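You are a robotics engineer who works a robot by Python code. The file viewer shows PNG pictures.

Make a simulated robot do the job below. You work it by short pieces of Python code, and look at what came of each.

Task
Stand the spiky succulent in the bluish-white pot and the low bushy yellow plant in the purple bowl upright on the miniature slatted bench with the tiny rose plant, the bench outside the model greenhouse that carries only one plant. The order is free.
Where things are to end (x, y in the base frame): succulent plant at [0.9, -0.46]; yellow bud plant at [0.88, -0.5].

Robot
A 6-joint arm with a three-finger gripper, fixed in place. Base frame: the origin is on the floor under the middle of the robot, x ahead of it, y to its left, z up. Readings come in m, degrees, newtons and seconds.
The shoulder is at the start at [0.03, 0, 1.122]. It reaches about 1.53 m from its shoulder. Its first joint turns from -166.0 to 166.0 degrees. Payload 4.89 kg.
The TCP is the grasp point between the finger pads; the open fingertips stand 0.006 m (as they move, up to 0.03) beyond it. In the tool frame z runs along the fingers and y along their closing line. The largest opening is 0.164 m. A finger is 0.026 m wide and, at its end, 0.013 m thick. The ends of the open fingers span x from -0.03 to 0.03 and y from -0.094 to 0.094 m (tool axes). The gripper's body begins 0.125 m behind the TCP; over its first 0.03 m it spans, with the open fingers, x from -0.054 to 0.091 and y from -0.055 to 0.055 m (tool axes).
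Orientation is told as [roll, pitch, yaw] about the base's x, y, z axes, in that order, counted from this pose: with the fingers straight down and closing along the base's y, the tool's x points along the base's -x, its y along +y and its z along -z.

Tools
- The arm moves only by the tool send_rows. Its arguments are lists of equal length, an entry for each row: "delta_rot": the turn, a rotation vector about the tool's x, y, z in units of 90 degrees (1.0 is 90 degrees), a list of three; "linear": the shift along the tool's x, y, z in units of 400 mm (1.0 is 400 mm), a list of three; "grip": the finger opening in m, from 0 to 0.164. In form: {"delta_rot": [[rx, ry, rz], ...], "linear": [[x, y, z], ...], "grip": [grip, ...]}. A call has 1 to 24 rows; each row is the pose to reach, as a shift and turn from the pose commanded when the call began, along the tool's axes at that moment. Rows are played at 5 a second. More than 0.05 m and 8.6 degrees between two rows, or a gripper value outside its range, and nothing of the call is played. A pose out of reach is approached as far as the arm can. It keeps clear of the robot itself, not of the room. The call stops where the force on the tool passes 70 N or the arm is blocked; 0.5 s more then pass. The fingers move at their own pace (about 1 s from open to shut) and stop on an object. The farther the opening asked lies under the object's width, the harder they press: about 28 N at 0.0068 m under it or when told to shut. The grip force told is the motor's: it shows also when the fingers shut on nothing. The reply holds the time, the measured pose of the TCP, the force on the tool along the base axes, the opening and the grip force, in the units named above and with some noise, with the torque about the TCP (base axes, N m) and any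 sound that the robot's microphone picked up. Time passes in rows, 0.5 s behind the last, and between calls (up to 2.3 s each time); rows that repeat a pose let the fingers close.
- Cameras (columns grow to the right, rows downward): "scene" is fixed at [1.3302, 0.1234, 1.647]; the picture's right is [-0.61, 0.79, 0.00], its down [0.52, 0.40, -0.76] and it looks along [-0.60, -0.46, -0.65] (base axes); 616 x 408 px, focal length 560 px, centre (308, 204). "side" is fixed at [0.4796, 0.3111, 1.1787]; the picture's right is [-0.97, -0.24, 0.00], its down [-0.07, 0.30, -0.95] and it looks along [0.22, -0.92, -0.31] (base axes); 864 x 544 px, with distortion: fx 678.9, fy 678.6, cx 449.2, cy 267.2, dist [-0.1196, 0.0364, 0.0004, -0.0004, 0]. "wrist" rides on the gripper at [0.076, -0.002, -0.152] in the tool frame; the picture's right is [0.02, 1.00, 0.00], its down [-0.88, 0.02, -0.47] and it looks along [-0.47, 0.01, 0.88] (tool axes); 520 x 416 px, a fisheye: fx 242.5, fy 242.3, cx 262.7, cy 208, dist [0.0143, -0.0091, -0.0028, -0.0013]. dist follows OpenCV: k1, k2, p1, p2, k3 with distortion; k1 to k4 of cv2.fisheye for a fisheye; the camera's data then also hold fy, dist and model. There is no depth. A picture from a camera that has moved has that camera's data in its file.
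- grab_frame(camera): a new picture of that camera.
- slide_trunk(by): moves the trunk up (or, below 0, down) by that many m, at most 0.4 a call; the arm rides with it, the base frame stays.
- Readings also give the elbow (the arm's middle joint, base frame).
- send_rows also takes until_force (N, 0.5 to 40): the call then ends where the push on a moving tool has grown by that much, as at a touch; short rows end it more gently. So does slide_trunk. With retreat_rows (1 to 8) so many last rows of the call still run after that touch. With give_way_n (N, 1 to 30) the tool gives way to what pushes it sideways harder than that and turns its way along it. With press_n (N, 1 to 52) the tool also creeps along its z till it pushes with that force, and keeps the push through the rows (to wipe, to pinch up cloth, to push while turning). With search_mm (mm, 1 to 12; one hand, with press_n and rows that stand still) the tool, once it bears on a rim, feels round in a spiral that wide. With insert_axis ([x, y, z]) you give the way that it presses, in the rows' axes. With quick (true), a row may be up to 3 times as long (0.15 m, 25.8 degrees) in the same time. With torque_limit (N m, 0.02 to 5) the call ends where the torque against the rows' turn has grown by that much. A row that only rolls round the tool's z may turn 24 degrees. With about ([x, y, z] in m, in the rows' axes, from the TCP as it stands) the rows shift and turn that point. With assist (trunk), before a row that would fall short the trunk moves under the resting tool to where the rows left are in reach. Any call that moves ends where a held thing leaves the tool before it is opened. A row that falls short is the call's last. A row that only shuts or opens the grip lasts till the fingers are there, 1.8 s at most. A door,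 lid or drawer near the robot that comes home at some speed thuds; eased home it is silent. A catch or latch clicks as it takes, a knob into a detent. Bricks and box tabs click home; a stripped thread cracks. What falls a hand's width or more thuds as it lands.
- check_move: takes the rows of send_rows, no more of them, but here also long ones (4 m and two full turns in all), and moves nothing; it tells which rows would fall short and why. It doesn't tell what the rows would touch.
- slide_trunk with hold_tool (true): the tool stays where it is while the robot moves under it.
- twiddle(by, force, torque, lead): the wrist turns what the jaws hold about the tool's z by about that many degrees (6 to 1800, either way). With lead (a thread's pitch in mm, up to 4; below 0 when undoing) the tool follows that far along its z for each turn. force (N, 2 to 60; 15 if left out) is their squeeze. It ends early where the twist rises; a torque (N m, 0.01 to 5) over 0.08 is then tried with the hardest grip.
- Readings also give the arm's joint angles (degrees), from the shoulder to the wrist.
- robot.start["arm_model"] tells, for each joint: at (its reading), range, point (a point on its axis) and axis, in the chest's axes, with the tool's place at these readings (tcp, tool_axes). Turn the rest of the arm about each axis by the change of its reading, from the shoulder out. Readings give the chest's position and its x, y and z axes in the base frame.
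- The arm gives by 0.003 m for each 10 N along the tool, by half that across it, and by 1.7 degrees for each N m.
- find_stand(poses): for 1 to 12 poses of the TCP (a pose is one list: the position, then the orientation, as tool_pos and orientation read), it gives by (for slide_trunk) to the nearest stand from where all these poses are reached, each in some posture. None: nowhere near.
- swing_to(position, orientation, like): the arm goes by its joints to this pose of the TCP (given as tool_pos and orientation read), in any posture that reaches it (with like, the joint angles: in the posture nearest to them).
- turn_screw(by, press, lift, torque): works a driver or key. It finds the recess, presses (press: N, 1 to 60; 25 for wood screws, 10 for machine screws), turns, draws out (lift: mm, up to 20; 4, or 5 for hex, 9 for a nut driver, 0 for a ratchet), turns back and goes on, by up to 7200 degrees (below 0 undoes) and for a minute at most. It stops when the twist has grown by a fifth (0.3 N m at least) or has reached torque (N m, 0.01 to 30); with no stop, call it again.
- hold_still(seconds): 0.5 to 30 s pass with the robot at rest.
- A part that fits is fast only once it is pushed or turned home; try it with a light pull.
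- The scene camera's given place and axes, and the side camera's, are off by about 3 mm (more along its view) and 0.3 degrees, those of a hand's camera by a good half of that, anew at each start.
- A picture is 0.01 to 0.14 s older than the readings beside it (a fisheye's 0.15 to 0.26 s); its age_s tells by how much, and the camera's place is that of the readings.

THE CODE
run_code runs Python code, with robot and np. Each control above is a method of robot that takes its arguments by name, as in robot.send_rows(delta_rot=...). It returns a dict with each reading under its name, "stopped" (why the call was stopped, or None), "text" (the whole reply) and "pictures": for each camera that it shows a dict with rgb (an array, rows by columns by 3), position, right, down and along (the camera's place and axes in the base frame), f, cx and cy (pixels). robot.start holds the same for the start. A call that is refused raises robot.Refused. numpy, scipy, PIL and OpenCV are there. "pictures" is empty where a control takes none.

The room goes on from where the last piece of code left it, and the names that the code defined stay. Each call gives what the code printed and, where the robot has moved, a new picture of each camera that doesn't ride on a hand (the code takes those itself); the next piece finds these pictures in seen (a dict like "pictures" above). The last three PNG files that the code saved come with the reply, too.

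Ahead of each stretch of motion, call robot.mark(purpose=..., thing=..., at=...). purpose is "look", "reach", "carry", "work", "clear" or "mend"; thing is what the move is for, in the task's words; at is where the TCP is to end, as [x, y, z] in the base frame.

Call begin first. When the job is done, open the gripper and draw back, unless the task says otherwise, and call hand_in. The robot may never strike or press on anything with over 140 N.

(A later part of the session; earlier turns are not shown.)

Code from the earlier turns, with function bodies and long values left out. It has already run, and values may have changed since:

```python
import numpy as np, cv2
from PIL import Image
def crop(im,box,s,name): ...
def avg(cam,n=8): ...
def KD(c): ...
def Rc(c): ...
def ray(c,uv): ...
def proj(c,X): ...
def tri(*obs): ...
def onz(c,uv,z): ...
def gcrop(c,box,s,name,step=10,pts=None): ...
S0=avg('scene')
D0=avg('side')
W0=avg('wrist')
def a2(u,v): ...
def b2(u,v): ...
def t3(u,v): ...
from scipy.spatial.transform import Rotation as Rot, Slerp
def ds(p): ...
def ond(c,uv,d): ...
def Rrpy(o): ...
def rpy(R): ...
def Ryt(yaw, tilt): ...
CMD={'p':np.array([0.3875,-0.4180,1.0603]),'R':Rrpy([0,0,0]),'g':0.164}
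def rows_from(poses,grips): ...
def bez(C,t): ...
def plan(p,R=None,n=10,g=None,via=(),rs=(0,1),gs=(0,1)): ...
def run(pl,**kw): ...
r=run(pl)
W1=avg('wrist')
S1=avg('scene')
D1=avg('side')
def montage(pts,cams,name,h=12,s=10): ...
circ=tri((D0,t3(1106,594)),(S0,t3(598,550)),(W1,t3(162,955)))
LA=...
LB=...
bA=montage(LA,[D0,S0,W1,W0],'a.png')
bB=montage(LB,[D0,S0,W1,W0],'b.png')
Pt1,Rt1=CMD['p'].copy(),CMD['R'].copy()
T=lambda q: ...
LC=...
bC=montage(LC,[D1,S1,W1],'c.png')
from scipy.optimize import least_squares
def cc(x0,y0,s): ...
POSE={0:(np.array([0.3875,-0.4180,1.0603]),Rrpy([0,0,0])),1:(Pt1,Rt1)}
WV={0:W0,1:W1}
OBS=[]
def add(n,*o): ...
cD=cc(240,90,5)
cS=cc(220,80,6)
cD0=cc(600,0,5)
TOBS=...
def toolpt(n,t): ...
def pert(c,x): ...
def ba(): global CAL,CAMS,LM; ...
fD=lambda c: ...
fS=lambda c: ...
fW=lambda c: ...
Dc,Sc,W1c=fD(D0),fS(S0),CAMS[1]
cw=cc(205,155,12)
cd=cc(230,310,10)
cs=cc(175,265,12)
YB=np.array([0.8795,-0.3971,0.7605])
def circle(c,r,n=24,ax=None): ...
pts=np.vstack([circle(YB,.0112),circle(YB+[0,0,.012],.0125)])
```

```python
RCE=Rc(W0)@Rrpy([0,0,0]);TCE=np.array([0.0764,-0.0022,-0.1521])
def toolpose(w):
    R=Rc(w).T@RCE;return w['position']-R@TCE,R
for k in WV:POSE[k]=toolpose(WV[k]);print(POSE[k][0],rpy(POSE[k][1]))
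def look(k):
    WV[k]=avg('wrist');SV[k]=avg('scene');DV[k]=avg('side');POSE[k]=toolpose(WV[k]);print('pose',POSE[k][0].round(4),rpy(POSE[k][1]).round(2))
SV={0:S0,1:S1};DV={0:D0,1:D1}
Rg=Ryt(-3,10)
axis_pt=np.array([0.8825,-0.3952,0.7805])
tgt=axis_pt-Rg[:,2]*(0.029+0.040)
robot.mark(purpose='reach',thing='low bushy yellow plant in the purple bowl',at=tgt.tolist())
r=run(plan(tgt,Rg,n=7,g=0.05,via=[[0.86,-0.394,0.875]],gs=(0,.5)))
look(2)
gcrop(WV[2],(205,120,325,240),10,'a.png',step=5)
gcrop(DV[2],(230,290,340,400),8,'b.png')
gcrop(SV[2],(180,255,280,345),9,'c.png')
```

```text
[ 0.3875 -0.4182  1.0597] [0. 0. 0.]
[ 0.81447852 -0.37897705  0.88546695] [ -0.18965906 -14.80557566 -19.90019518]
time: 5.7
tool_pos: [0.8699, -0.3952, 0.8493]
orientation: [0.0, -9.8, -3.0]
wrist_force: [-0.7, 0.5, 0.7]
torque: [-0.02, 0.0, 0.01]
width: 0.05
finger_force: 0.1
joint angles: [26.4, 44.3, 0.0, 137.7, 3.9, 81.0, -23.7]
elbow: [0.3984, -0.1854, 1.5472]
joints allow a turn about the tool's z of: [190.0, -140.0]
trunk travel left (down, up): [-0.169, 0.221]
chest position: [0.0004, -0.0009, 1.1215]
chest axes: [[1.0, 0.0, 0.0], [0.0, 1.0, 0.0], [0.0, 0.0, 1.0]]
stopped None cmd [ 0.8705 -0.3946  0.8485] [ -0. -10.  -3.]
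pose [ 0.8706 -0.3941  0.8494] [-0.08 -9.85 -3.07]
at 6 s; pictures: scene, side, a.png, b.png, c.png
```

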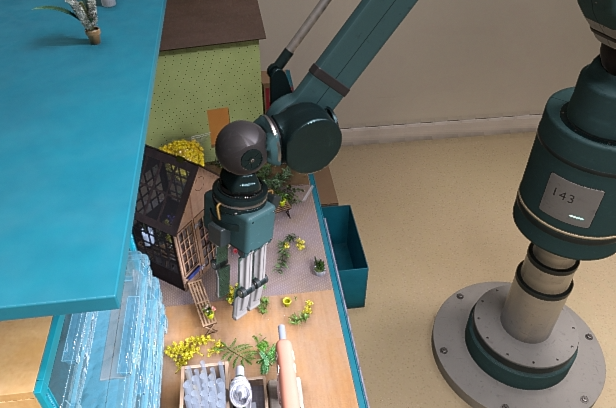

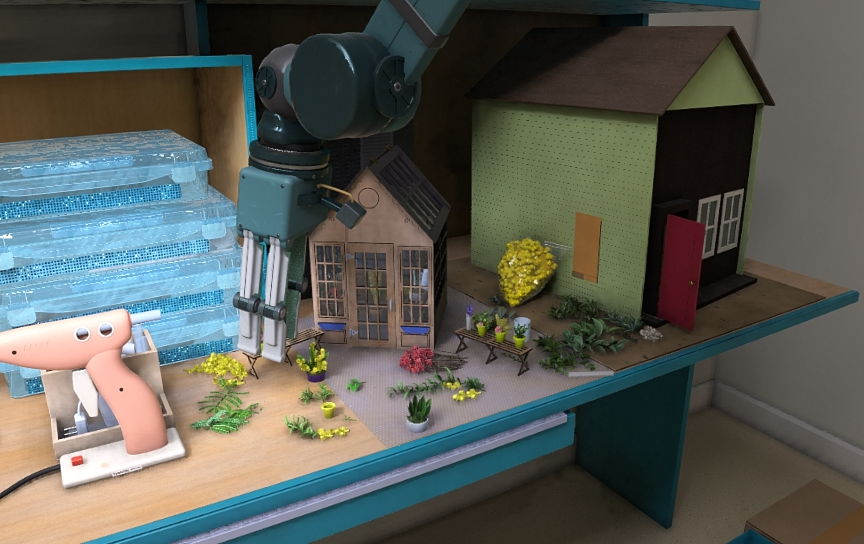

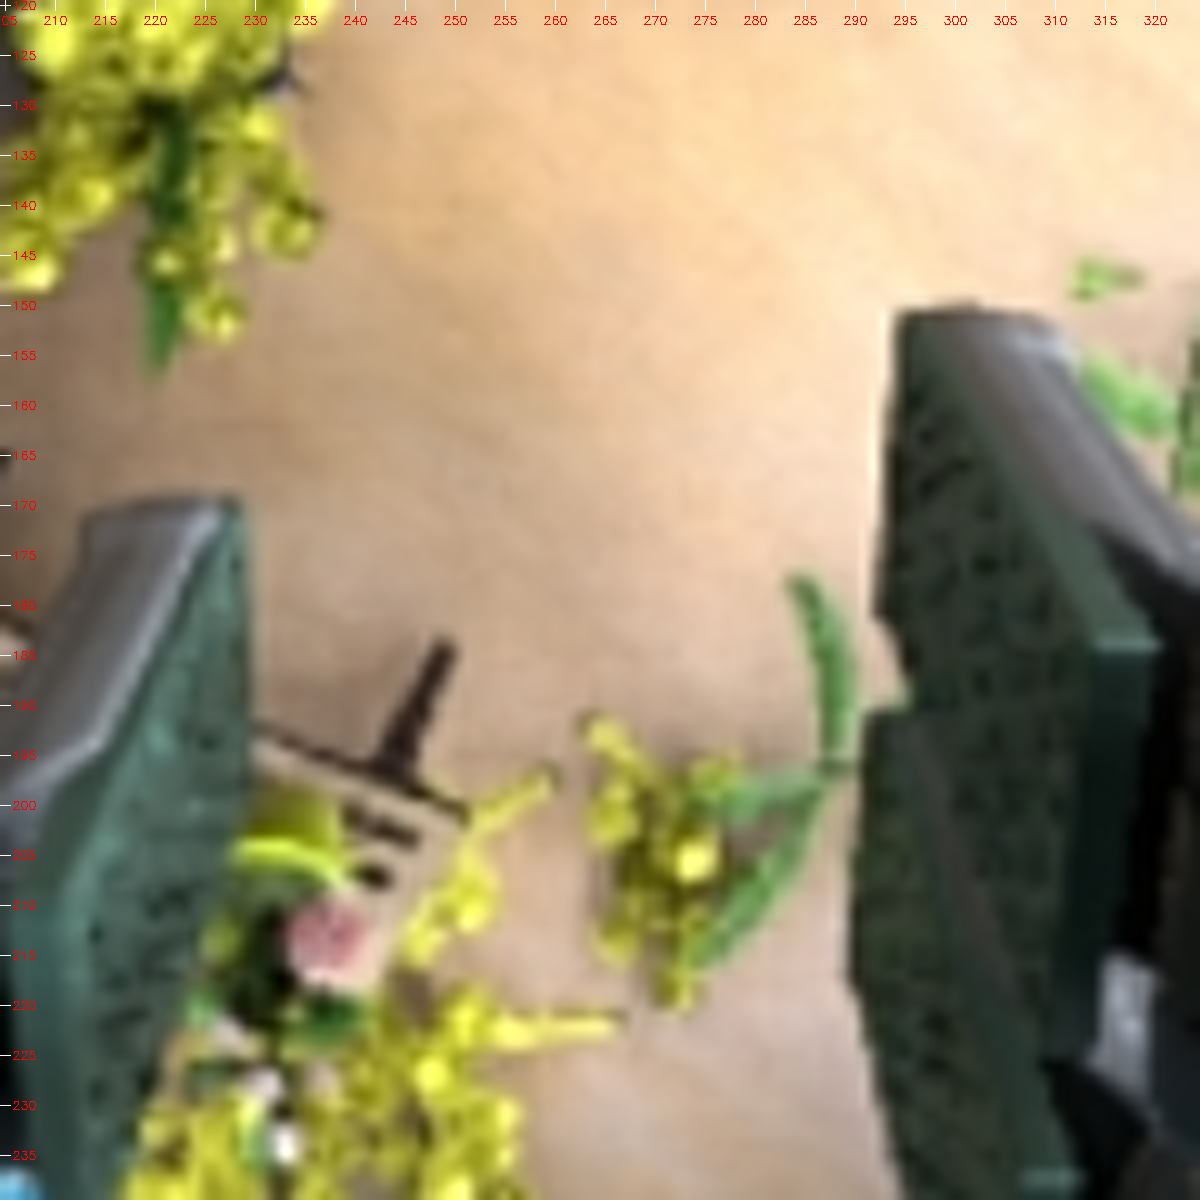

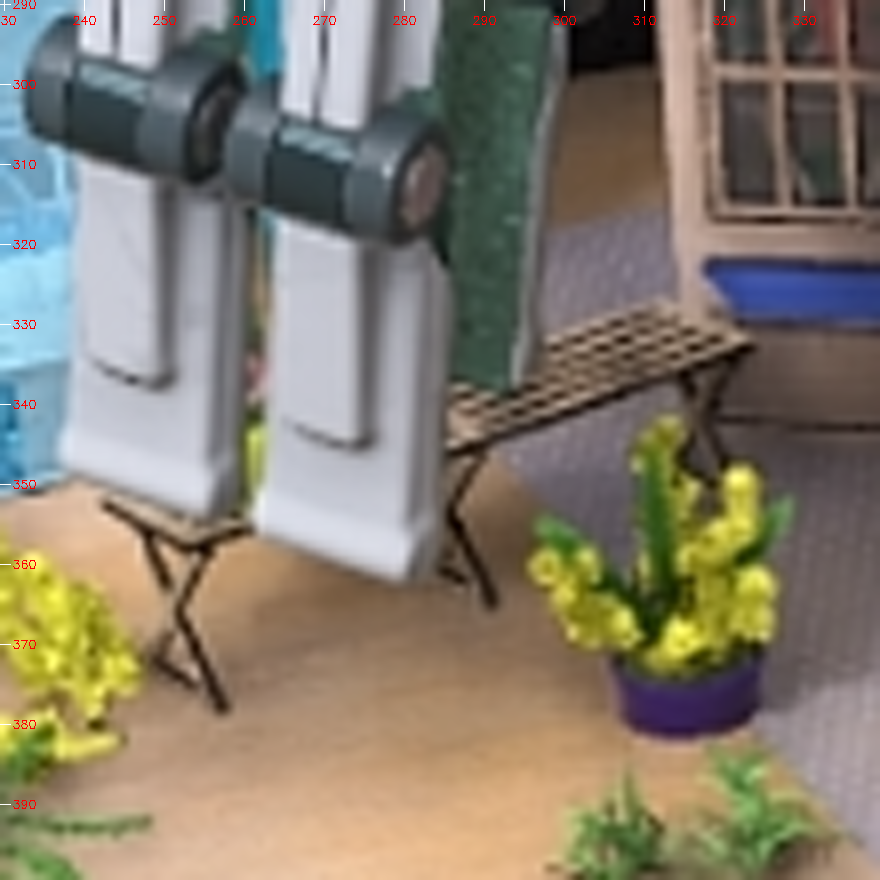

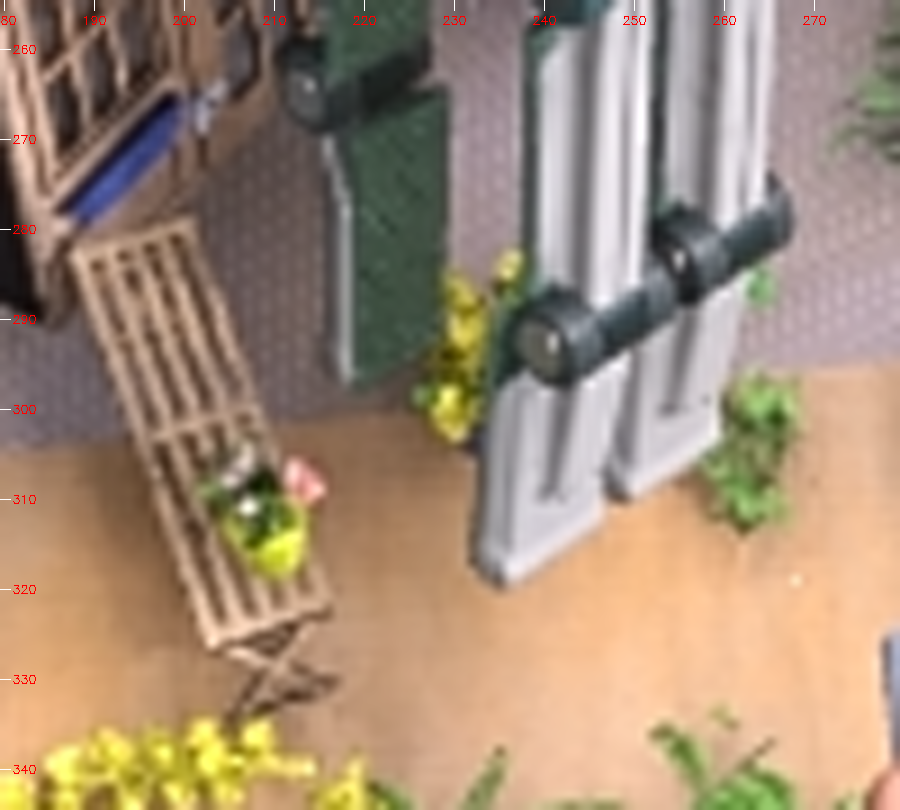

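```python
look(2)
gcrop(WV[2],(0,0,520,416),3,'a.png',step=20)
X,e=tri((fD(DV[2]),(315.7,377.8)),(fW(WV[2]),(220,118)));print(X,e)
YB=onz(fD(DV[2]),(315.7,377.9),.7607);print(YB)
pts=np.vstack([circle(YB,.0112),circle(YB+[0,0,.012],.0125)])
Image.fromarray(np.hstack([gcrop(fD(DV[2]),(278,325,348,395),11,None,pts=pts),gcrop(fW(WV[2]),(185,92,255,162),11,None,pts=pts)])).save('b.png')
d=np.abs(DV[2]['rgb'].astype(int)-D0['rgb']).clip(0,85)*3
Image.fromarray(cv2.resize(d.astype(np.uint8)[250:500,100:700],None,fx=2.5,fy=2.5)).save('c.png')
```

```text
pose [ 0.8706 -0.3941  0.8494] [-0.08 -9.85 -3.07]
[ 0.8386 -0.4327  0.7599] [array([1.3, 0.2]), array([0.7, 1.6])]
[ 0.8396 -0.4312  0.7607]
at 6 s; pictures: a.png, b.png, c.png
```

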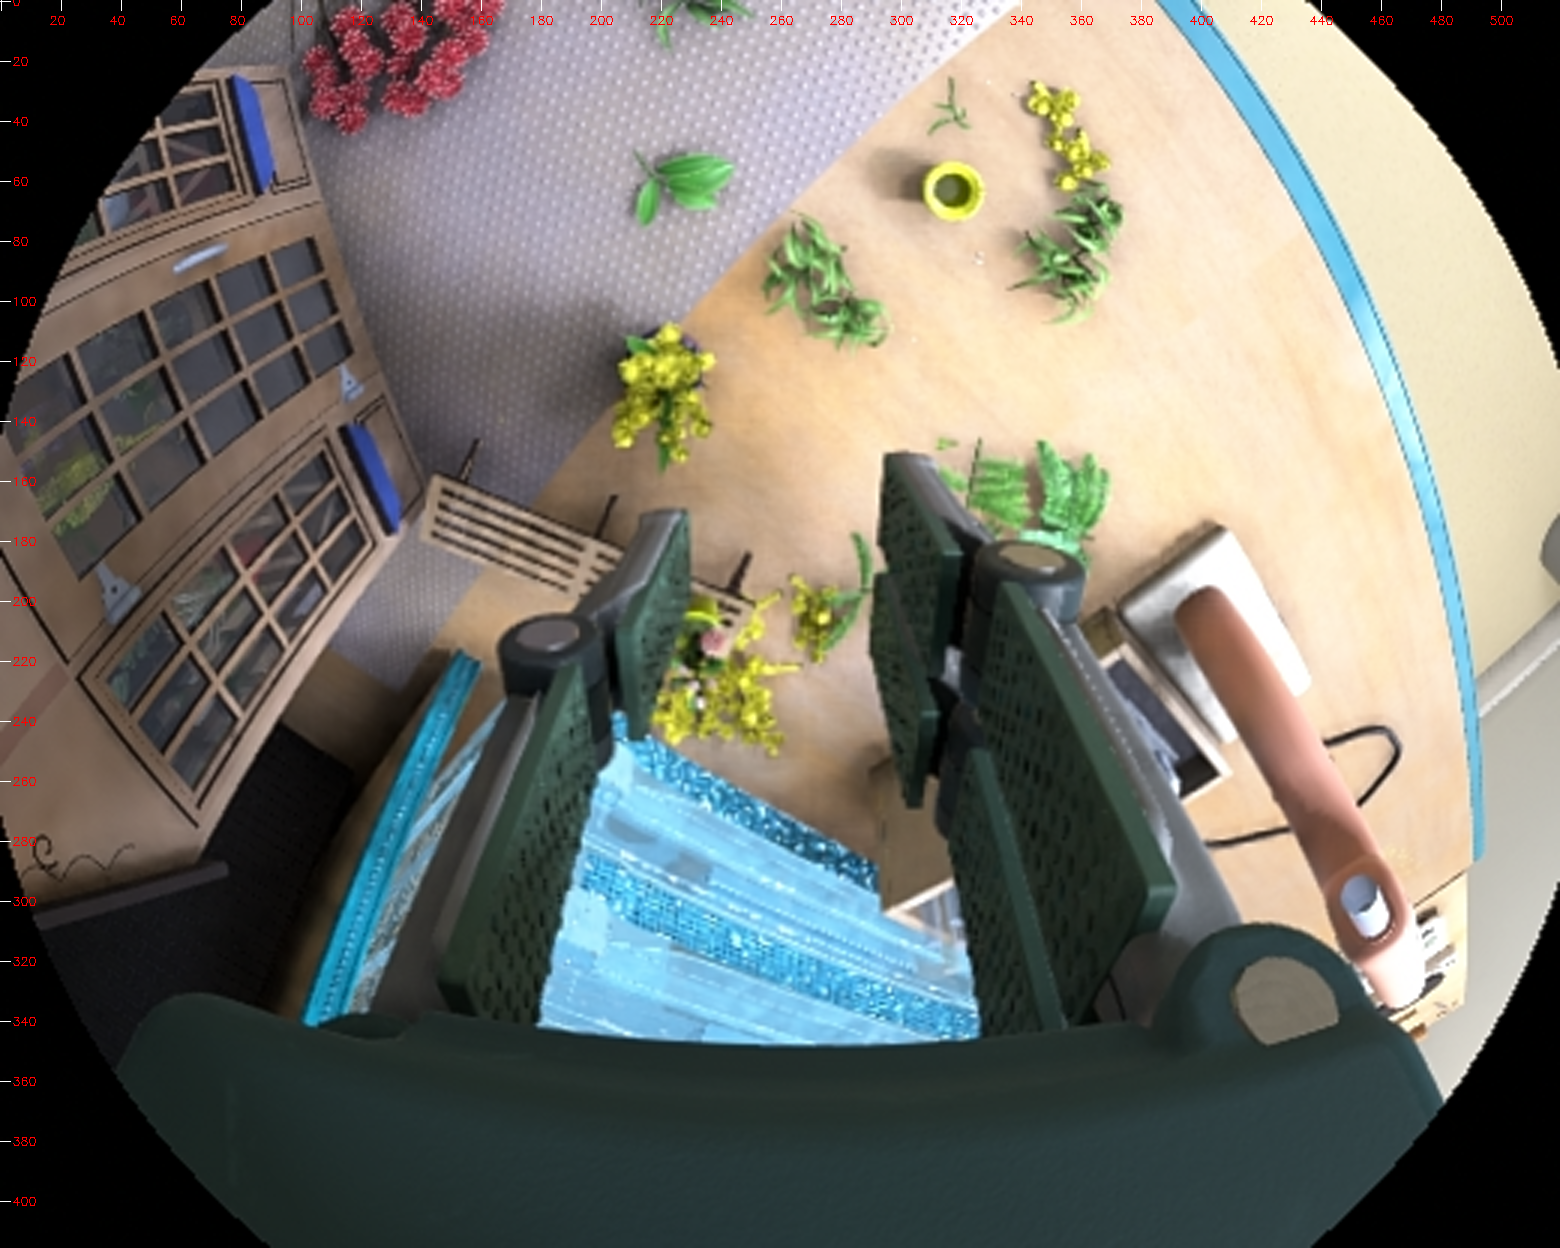

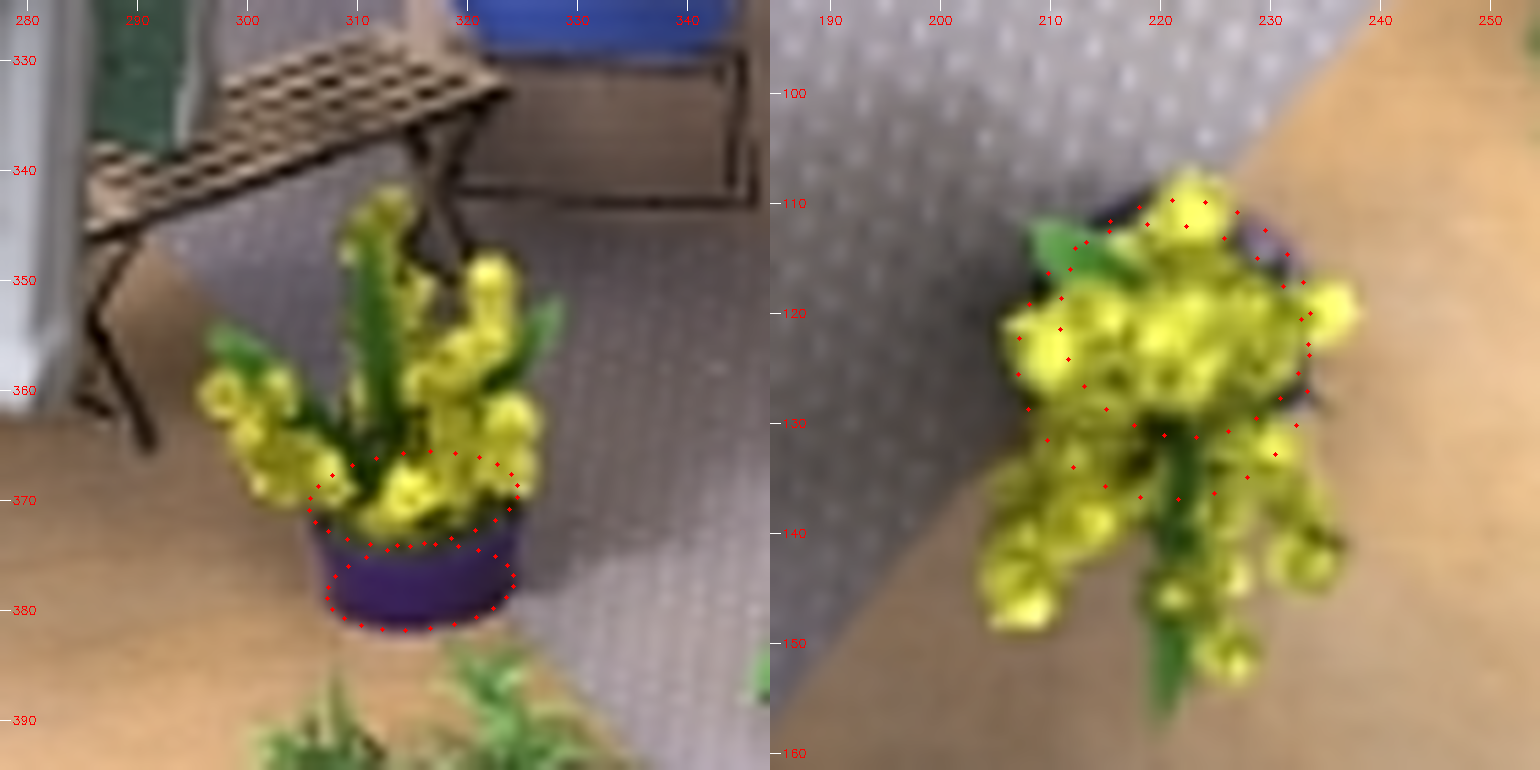

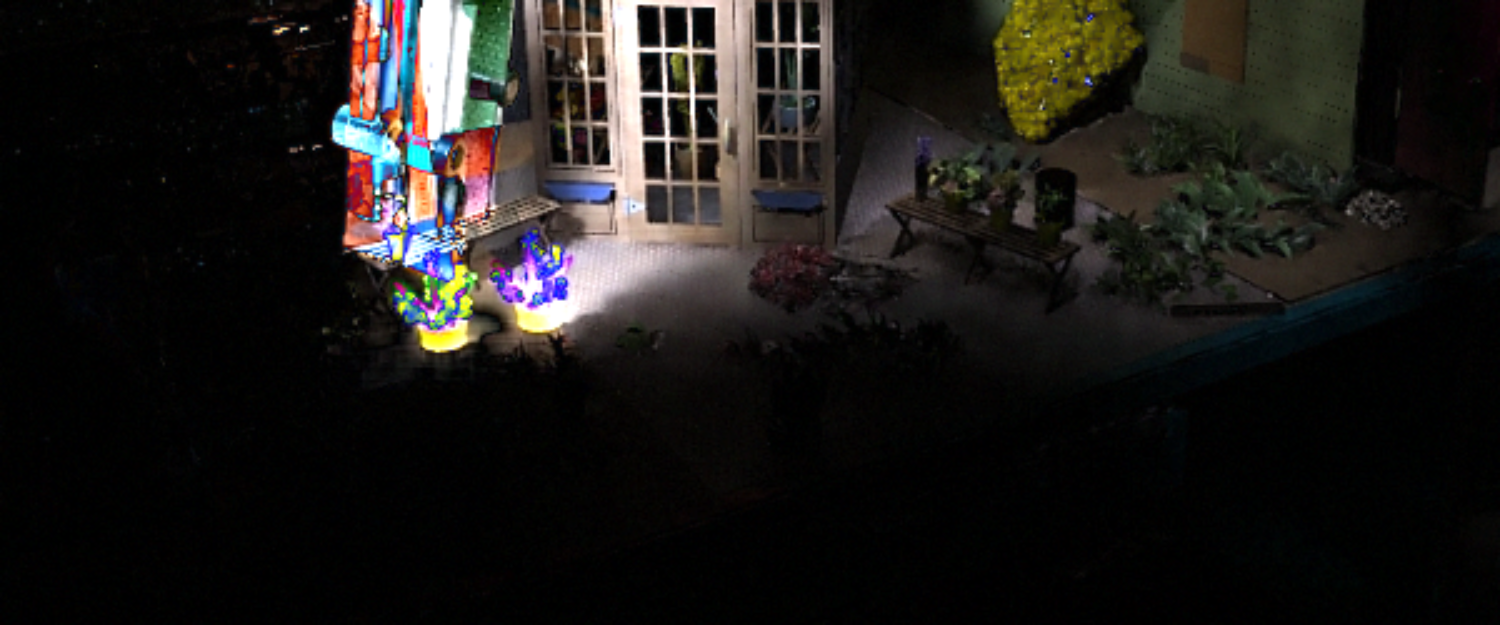

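```python
LA={'pot':LM['pot'],'nearR':LM['nearR'],'farL':[0.8812,-0.5198,.7935],'farR':[0.859,-0.5075,.7935],'midleg':LM['midleg'],'nearleg':[.913,-.409,.761]}
LB={'blueLr':LM['blueLr'],'blueRl':LM['blueRl'],'blueRr':LM['blueRr'],'rose':LM['rose'],'glue':LM['glue'],'farleg':onz(fD(D0),(323,353),.761)}
cams=[fD(D0),fS(S0),fW(WV[2])]
bA=montage(LA,cams,'a.png');bB=montage(LB,cams,'b.png')
```

```text
at 6 s; pictures: a.png, b.png
```

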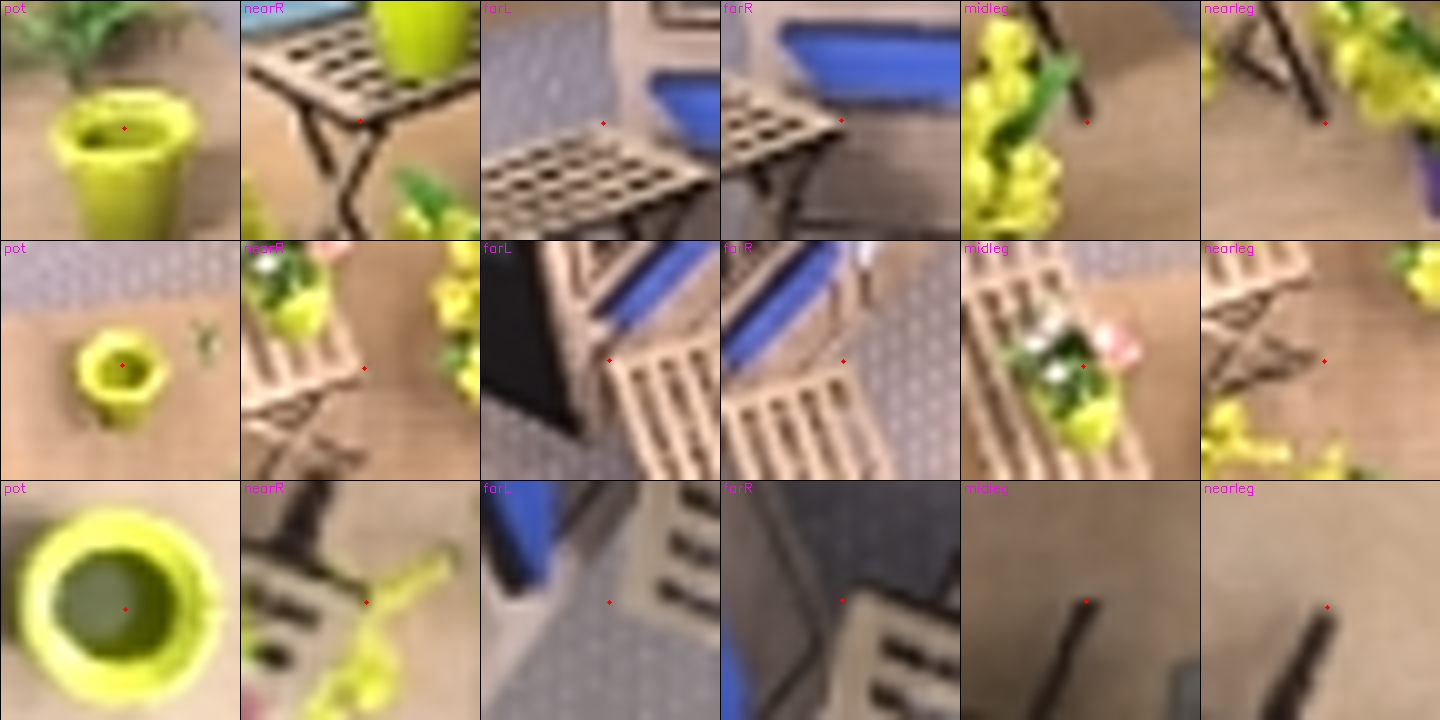

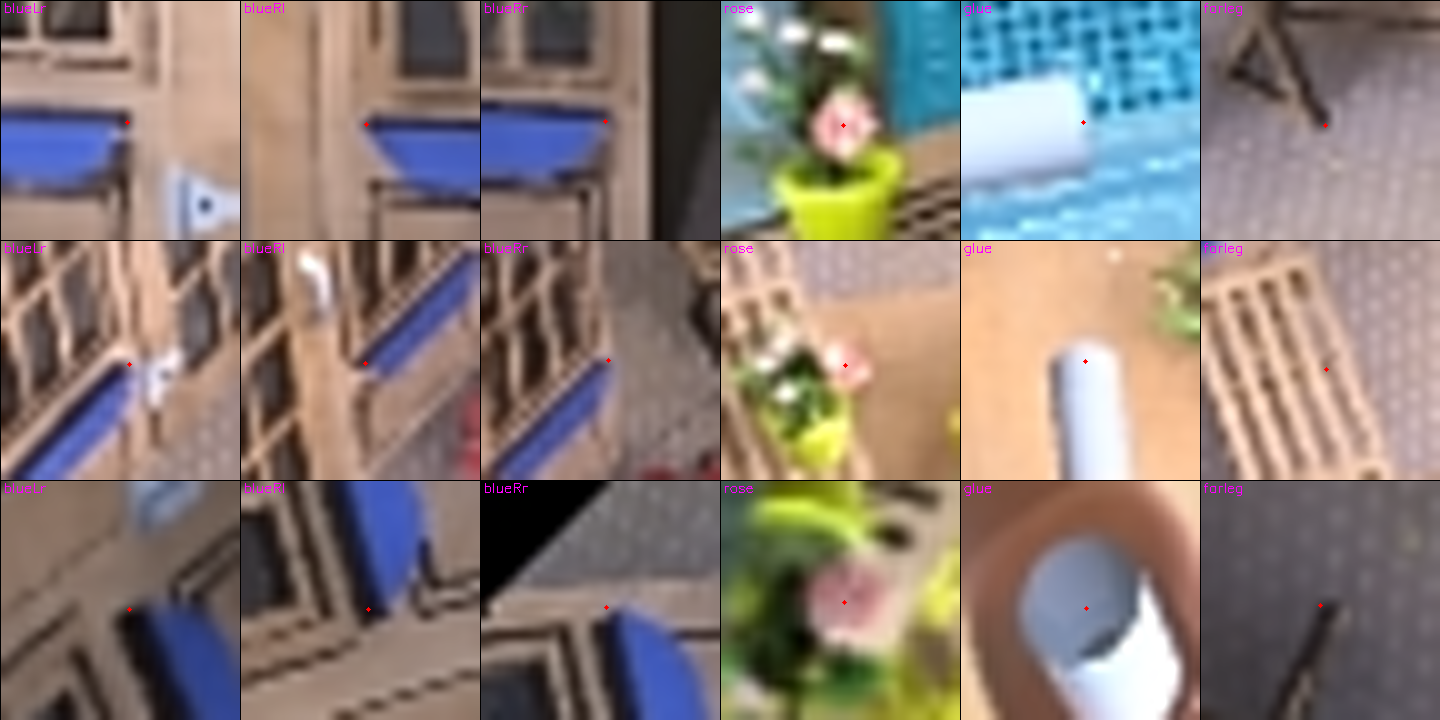

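```python
add('pot',(2,bA(121,607)));add('nearR',(2,bA(366,603)));add('midleg',(2,bA(1089,599)))
add('farL',('D',bA(606,128)),('S',bA(610,364)),(2,bA(619,604)))
add('farR',('D',bA(843,123)),('S',bA(846,367)),(2,bA(850,592)))
add('nearleg',('D',bA(1323,123)),('S',bA(1320,358)),(2,bA(1327,611)))
add('farleg',('D',bB(1326,124)),(2,bB(1333,603)))
add('rose',(2,bB(846,599)));add('glue',(2,bB(1081,602)))
ba()
B=np.array([LM[n] for n in('nearL','nearR','farR','farL')]);BC=B.mean(0);BU=(B[2]+B[3]-B[0]-B[1])/2
print('bench',BC,np.linalg.norm(BU),np.degrees(np.arctan2(BU[1],BU[0])),np.linalg.norm(B[0]-B[1]),np.linalg.norm(B[2]-B[3]))
BU[2]=0;BU/=np.linalg.norm(BU);BV=np.array([BU[1],-BU[0],0]);print(BU,BV)
cd=cc(278,325,11);cw0=cc(185,92,11);cw=lambda u,v:cw0(u-770,v)
Dc,Wc=fD(DV[2]),fW(WV[2])
print(tri((Dc,cd(415,497)),(Wc,cw(1166,352))))
YB=np.array([0.8388,-0.4315,0.7607])
FOL={}
for n,a,c in [('green right',(557,303),(1035,225)),('green left',(211,328),(1160,728)),('yel top',(388,210),(1022,598)),('yel right top',(490,280),(1045,350)),('yel right low',(508,418),(1193,207)),('yel front',(413,490),(1328,312)),('yel left',(283,478),(1308,556)),('yel leftmost',(225,395),(1230,655))]:
    X,e=tri((Dc,cd(*a)),(Wc,cw(*c)));FOL[n]=X-YB;print(n,(X-YB).round(4),e)
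print('eave',tri((fD(D0),t3(913,716)),(Wc,t3(228,872))))
print('wall corner top',tri((fD(D0),t3(924,712)),(Wc,t3(200,864))),'base',onz(Wc,t3(436,487),.7607))
print('post',onz(Wc,t3(460,650),.7607),onz(Wc,t3(481,662),.7607))
print('cont',tri((fD(D0),t3(778,935)),(fW(W1),t3(628,785))),tri((fD(D0),t3(765,795)),(fW(W1),t3(612,918))))
```

```text
[ 1.300e-03  7.000e-04  1.300e-03  2.000e-04 -1.700e-03 -3.900e-03
  4.800e-03 -9.000e-04  5.800e-03  4.200e-03  1.000e-04 -1.700e-03
  2.500e-03  1.000e-04 -2.300e-03  7.300e-03 -2.600e-03  6.000e-04
  2.400e-02  5.510e-02 -1.399e-01 -1.960e-01  1.240e-02 -3.480e-02
  2.730e-02]
rms 0.5658263101079074 max 2.5752578201965144
blueLr [ 0.8353 -0.5305  0.7985]
blueRl [ 0.7557 -0.5408  0.7987]
blueRr [ 0.7146 -0.5462  0.7979]
circle [ 0.7952 -0.5391  0.9835]
farL [ 0.8812 -0.5179  0.7937]
farR [ 0.8583 -0.5056  0.7936]
farleg [ 0.86   -0.5015  0.7629]
glue [ 0.9188 -0.24    0.9199]
midleg [ 0.8869 -0.4547  0.7618]
nearL [ 0.938  -0.4172  0.7938]
nearR [ 0.9139 -0.4045  0.7944]
nearleg [ 0.9131 -0.408   0.762 ]
paper [ 0.6959 -0.2948  0.7606]
pot [ 0.7839 -0.343   0.7757]
rose [ 0.9083 -0.416   0.8193]
bench [ 0.89784925 -0.4612724   0.79387632] 0.11552295874480203 -119.13639300228692 0.0272440937149909 0.02597048276364529
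[-0.48689028 -0.87346314  0.        ] [-0.87346314  0.48689028  0.        ]
(array([ 0.8385, -0.4295,  0.7738]), [array([0.3, 0.1]), array([0.2, 0.4])])
green right [-0.0192 -0.0015  0.0393] [array([0.5, 0.1]), array([0.3, 0.7])]
green left [0.0255 0.0015 0.0323] [array([0., 0.]), array([0. , 0.1])]
yel top [ 0.0052 -0.0046  0.0477] [array([-0.9, -0.2]), array([-0.5, -1.3])]
yel right top [-0.0104 -0.0015  0.0413] [array([0.2, 0. ]), array([0.2, 0.4])]
yel right low [-0.0166  0.0084  0.0285] [array([0.6, 0.1]), array([0.4, 0.9])]
yel front [-0.0066  0.0169  0.0222] [array([-0.2, -0. ]), array([-0.1, -0.3])]
yel left [0.0139 0.0128 0.0198] [array([-1.5, -0.4]), array([-0.7, -2. ])]
yel leftmost [0.0217 0.0069 0.0265] [array([-0.1, -0. ]), array([-0. , -0.1])]
eave (array([ 0.8841, -0.5171,  0.9267]), [array([0. , 0.1]), array([-0. ,  0.2])])
wall corner top (array([ 0.883 , -0.5264,  0.9265]), [array([-0. , -0.1]), array([ 0.1, -0.2])]) base [ 0.8788 -0.5251  0.7607]
post [ 0.9591 -0.5398  0.7607] [ 0.9662 -0.5316  0.7607]
cont (array([ 0.9629, -0.5113,  0.8148]), [array([-0.8, -1. ]), array([-0.2, -1.2])]) (array([ 0.9585, -0.5051,  0.8891]), [array([-0.6, -1.4]), array([ 0. , -1.6])])
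at 6 s; pictures: none, as the robot has not moved
```

```python
YB=np.array([0.8385,-0.4298,0.7612])
def topview(c,z,x0,x1,y0,y1,s=5000):
    xs=np.arange(x0,x1,1/s);ys=np.arange(y1,y0,-1/s);G=np.stack(np.meshgrid(xs,ys),-1)
    uv=proj(c,np.c_[G.reshape(-1,2),np.full(G.shape[0]*G.shape[1],z)]).reshape(G.shape).astype(np.float32)
    a=cv2.remap(c['rgb'],uv[...,0],uv[...,1],cv2.INTER_CUBIC)
    f=lambda p:(int((p[0]-x0)*s),int((y1-p[1])*s))
    for x in np.arange(np.ceil(x0*100)/100,x1,.01):cv2.putText(a,'|%.2f'%x,(f((x,0))[0]-2,10),0,.35,(255,0,0),1)
    for y in np.arange(np.ceil(y0*100)/100,y1,.01):cv2.putText(a,'_%.2f'%y,(0,f((0,y))[1]),0,.35,(255,0,0),1)
    return a,f
TIP=0.029
def foot(a,f,p,R,g,col=(255,0,0),zt=TIP):
    for xa,xb,ya,yb in[(-.013,.013,-g/2,-g/2-.013),(.004,.03,g/2,g/2+.013),(-.03,-.004,g/2,g/2+.013)]:
        cv2.polylines(a,[np.array([f(p+R@np.array([x,y,zt])) for x,y in[(xa,ya),(xb,ya),(xb,yb),(xa,yb)]])],True,col,1)
def grasp_pose(base,R,h,dy=0,dx=0):
    xh=R[:,0].copy();xh[2]=0;xh/=np.linalg.norm(xh)
    return base+[0,0,h]+R[:,1]*dy+xh*dx-R[:,2]*TIP
a,f=topview(Wc,0.767,0.77,0.93,-0.50,-0.34,6000)
for yaw,col in[(-11,(255,0,0)),(-25,(0,0,255))]:
    R=Ryt(yaw,12);foot(a,f,grasp_pose(YB,R,.008,.002,-.002),R,.042,col)
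Image.fromarray(a).save('a.png')
print(tri((fD(D0),(307.8,385.8)),(Wc,t3(832,300))))
```

```text
(array([ 0.8205, -0.3765,  0.779 ]), [array([3.4, 0.5]), array([1.7, 4.5])])
at 6 s; pictures: a.png
```

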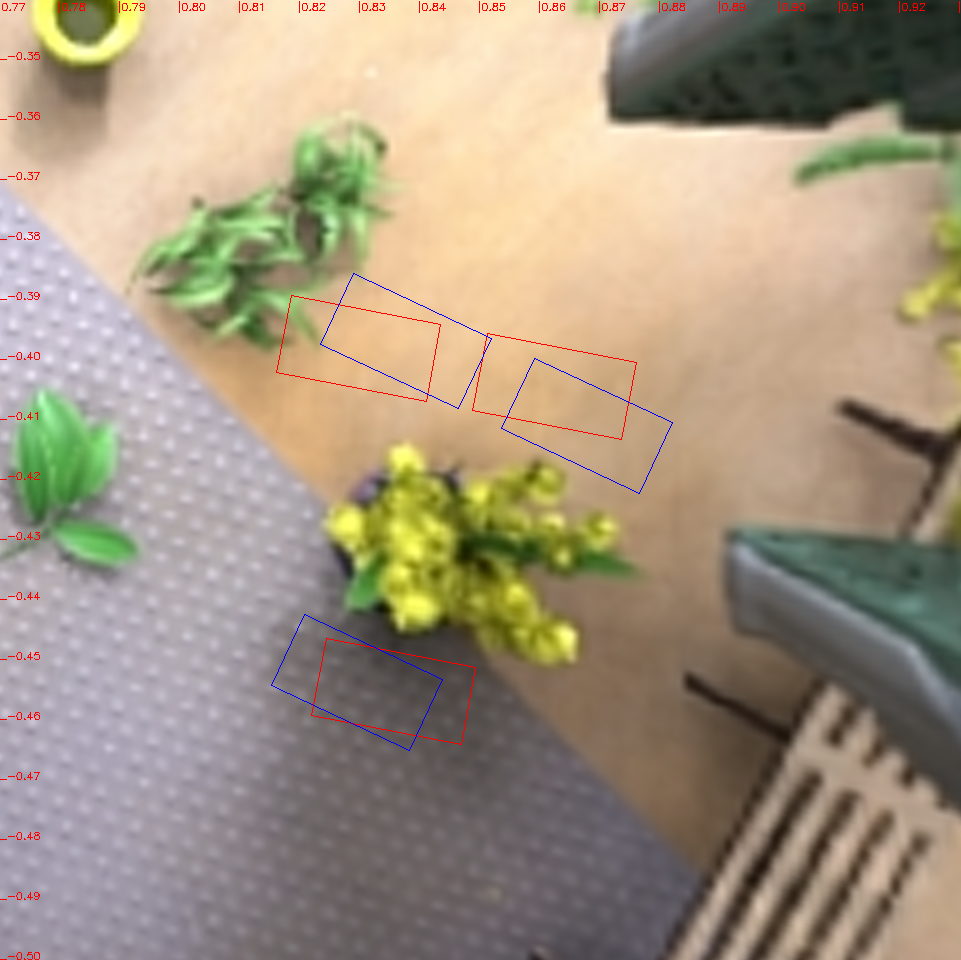

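```python
Rg=Ryt(-15,12)
G=grasp_pose(YB,Rg,.008,.002,-.002)
tgt=G-Rg[:,2]*0.047
robot.mark(purpose='reach',thing='low bushy yellow plant in the purple bowl',at=tgt.tolist())
r=run(plan(tgt,Rg,n=7,g=0.04,via=[tgt+[0.002,0.002,0.014]],gs=(0,.5)))
look(3)
pts=np.vstack([circle(YB,.0112),circle(YB+[0,0,.0125],.0125)])
gcrop(fW(WV[3]),(222,125,312,215),12,'a.png',step=5,pts=pts)
gcrop(fD(DV[3]),(260,290,370,400),8,'b.png',pts=pts)
gcrop(fS(SV[3]),(180,240,280,330),9,'c.png',pts=pts)
```

```text
time: 7.5
tool_pos: [0.8253, -0.4244, 0.8442]
orientation: [0.0, -12.1, -14.8]
wrist_force: [-0.1, 0.4, -0.7]
torque: [0.0, -0.02, 0.0]
width: 0.0408
finger_force: 0.0
joint angles: [29.1, 42.3, 0.0, 141.2, 3.2, 78.3, -14.6]
elbow: [0.3784, -0.195, 1.5604]
joints allow a turn about the tool's z of: [180.0, -150.0]
trunk travel left (down, up): [-0.169, 0.221]
chest position: [0.0003, -0.0009, 1.1215]
chest axes: [[1.0, 0.0, 0.0001], [0.0, 1.0, 0.0], [-0.0001, 0.0, 1.0]]
stopped None cmd [ 0.8257 -0.4243  0.8435] [  0. -12. -15.]
pose [ 0.8265 -0.424   0.8437] [  0.03 -12.02 -14.83]
at 7 s; pictures: scene, side, a.png, b.png, c.png
```

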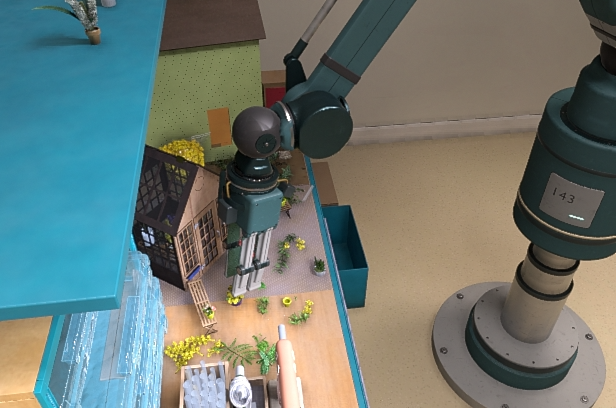

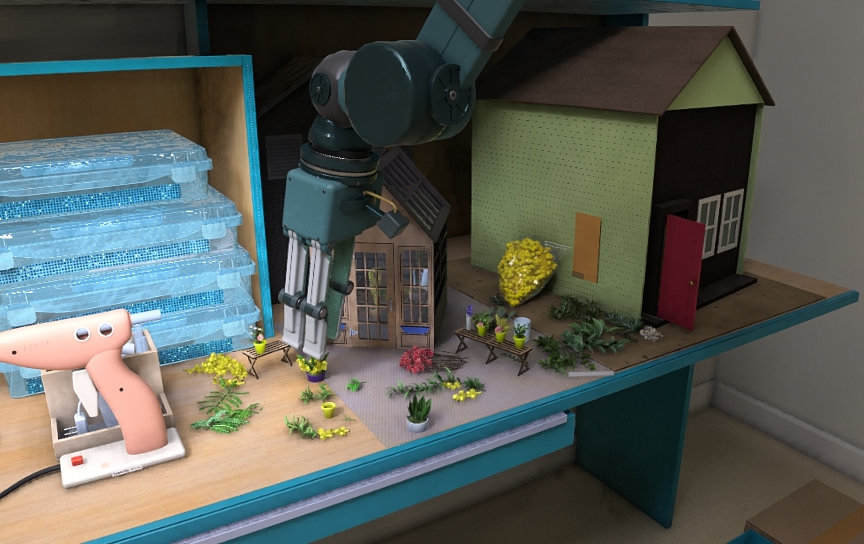

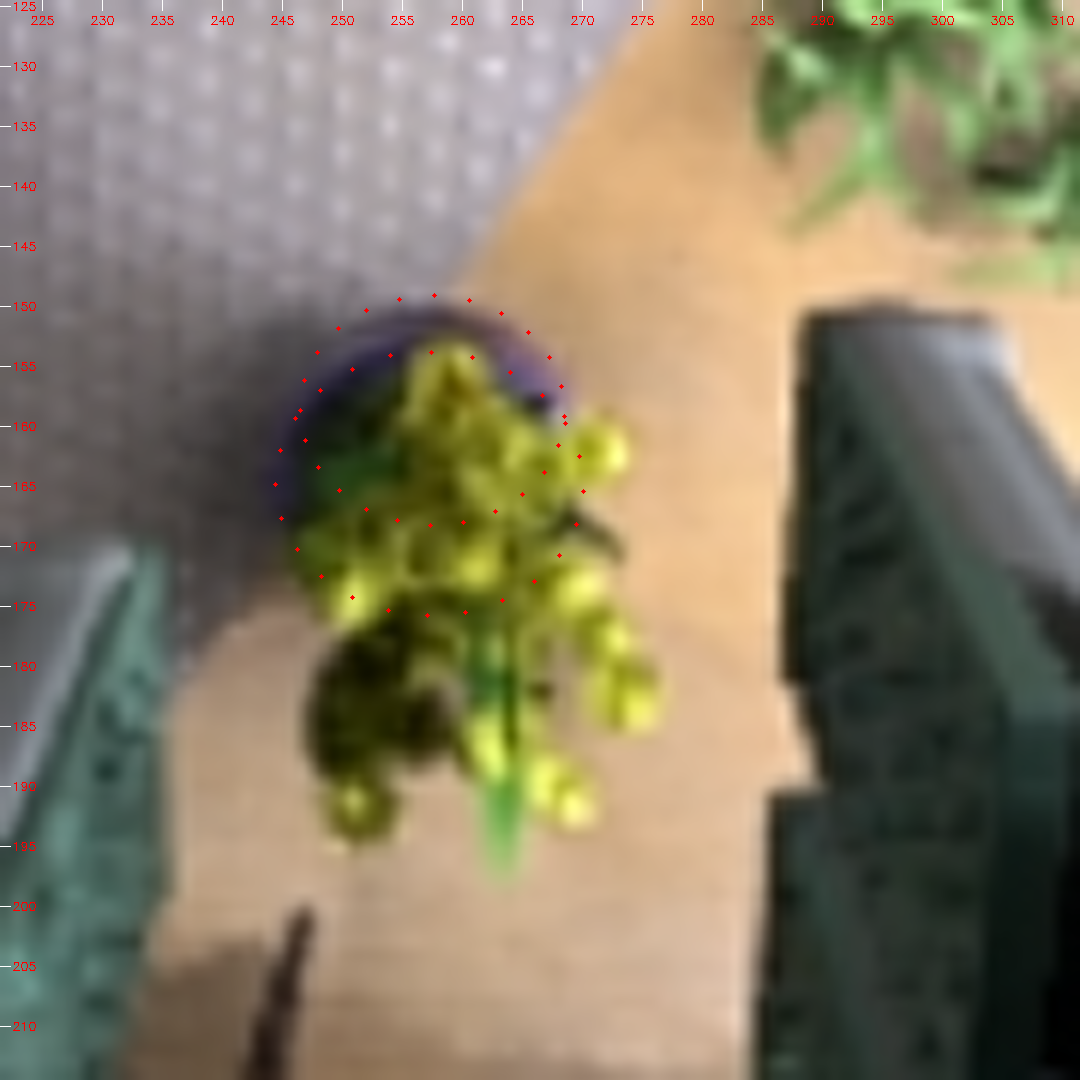

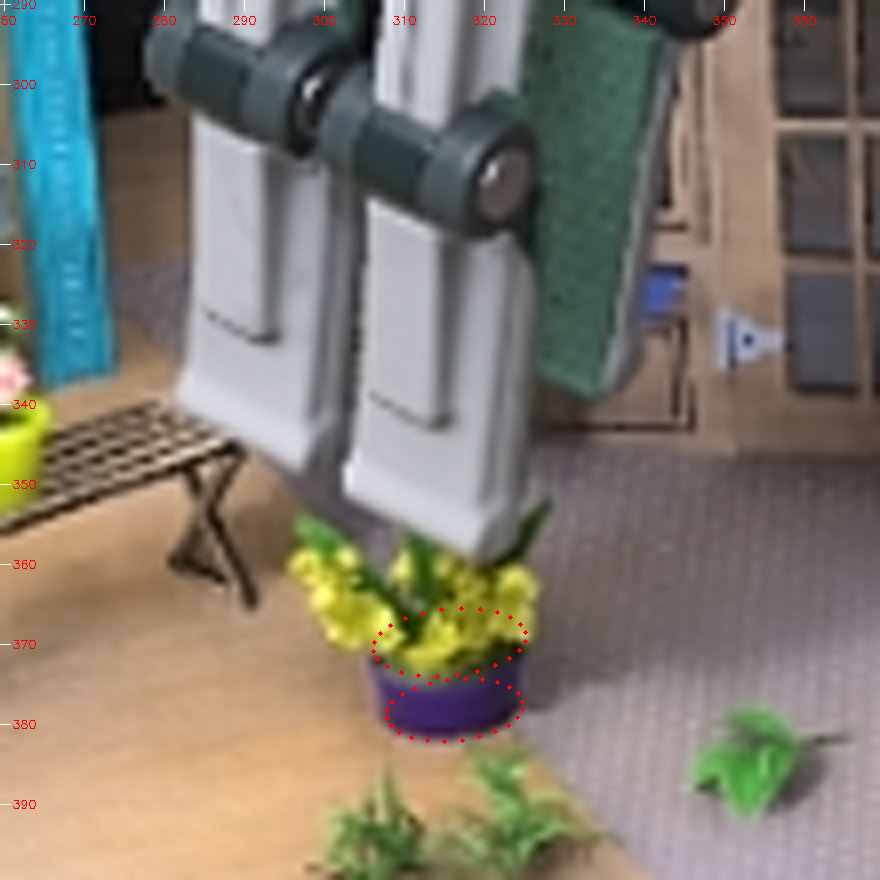

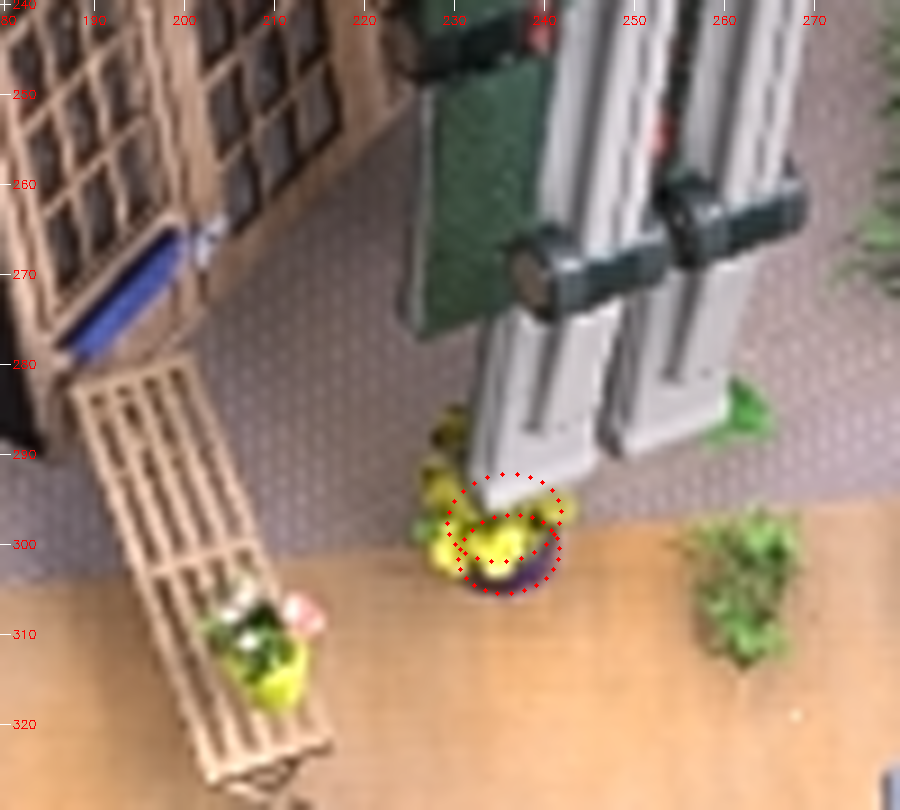

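```python
p3,R3=POSE[3];Wc3=fW(WV[3]);cw3=cc(222,125,12);cd3=cc(260,290,8);cs3=cc(180,240,9)
tl=lambda X,k=3:(POSE[k][1].T@(np.array(X)-POSE[k][0])).round(4)
def ony(c,uv,k,y):
    p,R=POSE[k];o,d=ray(c,uv);n=R[:,1];return tl(o+d*((p-o)@n+y)/(d@n),k)
print('thumb+ side',ony(fD(DV[3]),cd3(592,396),3,-.02),'thumb- scene',ony(fS(SV[3]),cs3(418,338),3,-.02))
X,e=tri((fD(DV[3]),cd3(592,396)),(Wc3,cw3(163,543)));print(tl(X),e)
for n,a,c,c3 in [('green left',(211,328),(1160,728),(503,880)),('yel top',(388,210),(1022,598),(360,805)),('yel right top',(490,280),(1045,350),(352,595)),('yel right low',(508,418),(1193,207),(448,375)),('yel front',(413,490),(1328,312),(600,452)),('yel left',(283,478),(1308,556),(627,695))]:
    X,e=tri((Dc,cd(*a)),(Wc,cw(*c)),(Wc3,cw3(*c3)));FOL[n]=X;print(n,(X-YB).round(4),tl(X),e)
print('rim left',tl(onz(Wc3,cw3(264,490),.7735)),'stalk right',tl(onz(Wc3,cw3(660,690),.782)),tl(onz(Wc3,cw3(629,452),.783)),'left stalks',tl(onz(Wc3,cw3(305,720),.79)),tl(onz(Wc3,cw3(293,550),.795)))
a,f=topview(Wc3,0.765,0.77,0.93,-0.50,-0.34,6000)
for yaw,col in[(-10,(255,0,0)),(-15,(0,0,255))]:
    R=Ryt(yaw,12);foot(a,f,grasp_pose(YB,R,.008,.002,-.002),R,.04,col)
Image.fromarray(a).save('a.png')
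```

```text
thumb+ side [ 0.012  -0.02    0.0265] thumb- scene [-0.014  -0.02    0.0256]
[ 0.0126 -0.0194  0.0261] [array([0.1, 0.1]), array([0.1, 0.2])]
green left [ 0.0258 -0.0001  0.032 ] [-0.0267  0.004   0.0573] [array([-0. , -0.1]), array([0.1, 0.2]), array([-0.1, -0.2])]
yel top [ 0.0054 -0.006   0.0473] [-0.012  -0.0069  0.0385] [array([-0.8, -0.2]), array([-0.2, -1.5]), array([-0.2,  0.2])]
yel right top [-0.0099 -0.0029  0.0412] [ 0.0045 -0.0079  0.0412] [array([-0. , -0.2]), array([0.4, 0.8]), array([-0.4, -0.9])]
yel right low [-0.0166  0.0064  0.0276] [ 0.016  -0.0006  0.0527] [array([0.9, 0.3]), array([0.1, 0.4]), array([0.5, 0.9])]
yel front [-0.006   0.0152  0.0219] [0.0093 0.0106 0.0599] [array([-0.4, -0.2]), array([-0.2, -0. ]), array([-0.1, -0.6])]
yel left [0.0149 0.0119 0.0209] [-0.011   0.0128  0.0653] [array([-2.3, -1.3]), array([ 0. , -0.7]), array([-1.1, -2.6])]
rim left [ 0.0012 -0.016   0.0715] stalk right [-0.0135  0.0166  0.0659] [0.0088 0.013  0.0602] left stalks [-0.0133 -0.0119  0.0577] [ 0.0042 -0.0122  0.0488]
at 7 s; pictures: a.png
```

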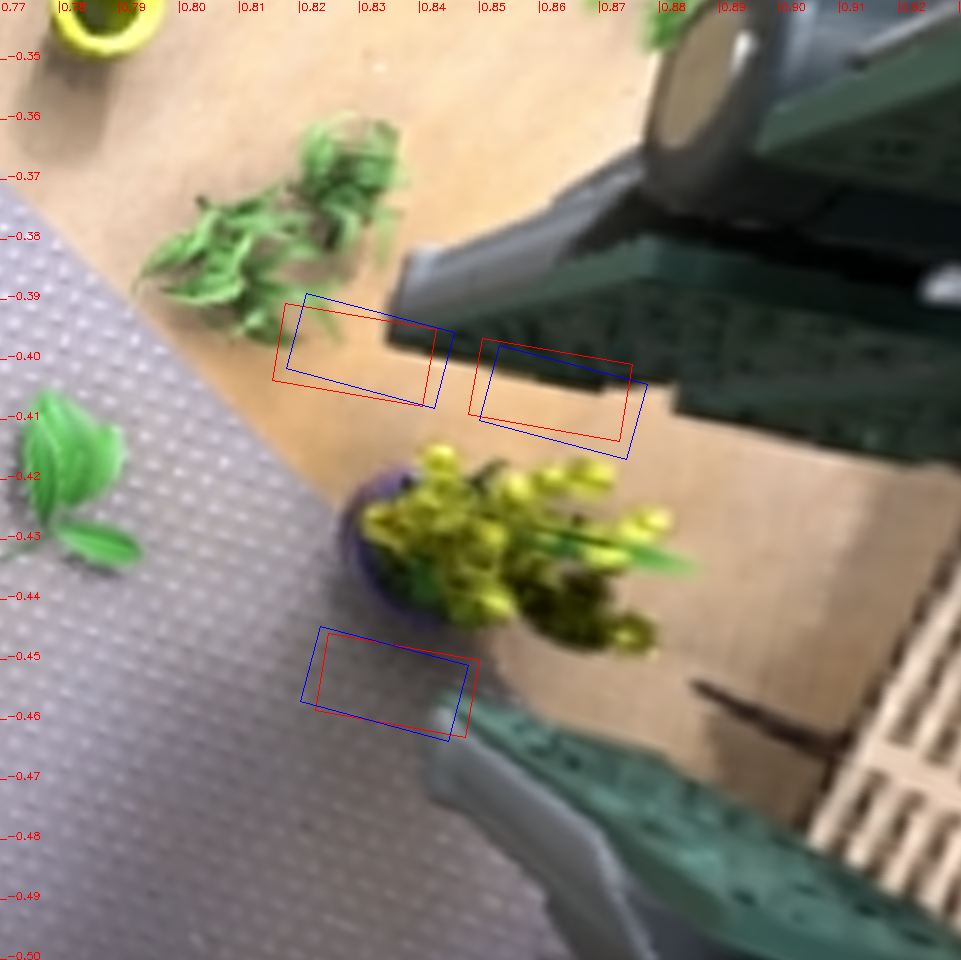

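```python
Image.fromarray(np.vstack([np.hstack([gcrop(D0,(295,372,345,412),14,None,5),gcrop(WV[2],(250,66,300,106),14,None,5)]),np.hstack([gcrop(WV[3],(278,114,328,154),14,None,5),gcrop(W1,(238,108,288,148),14,None,5)])])).save('a.png')
```

```text
at 7 s; pictures: a.png
```

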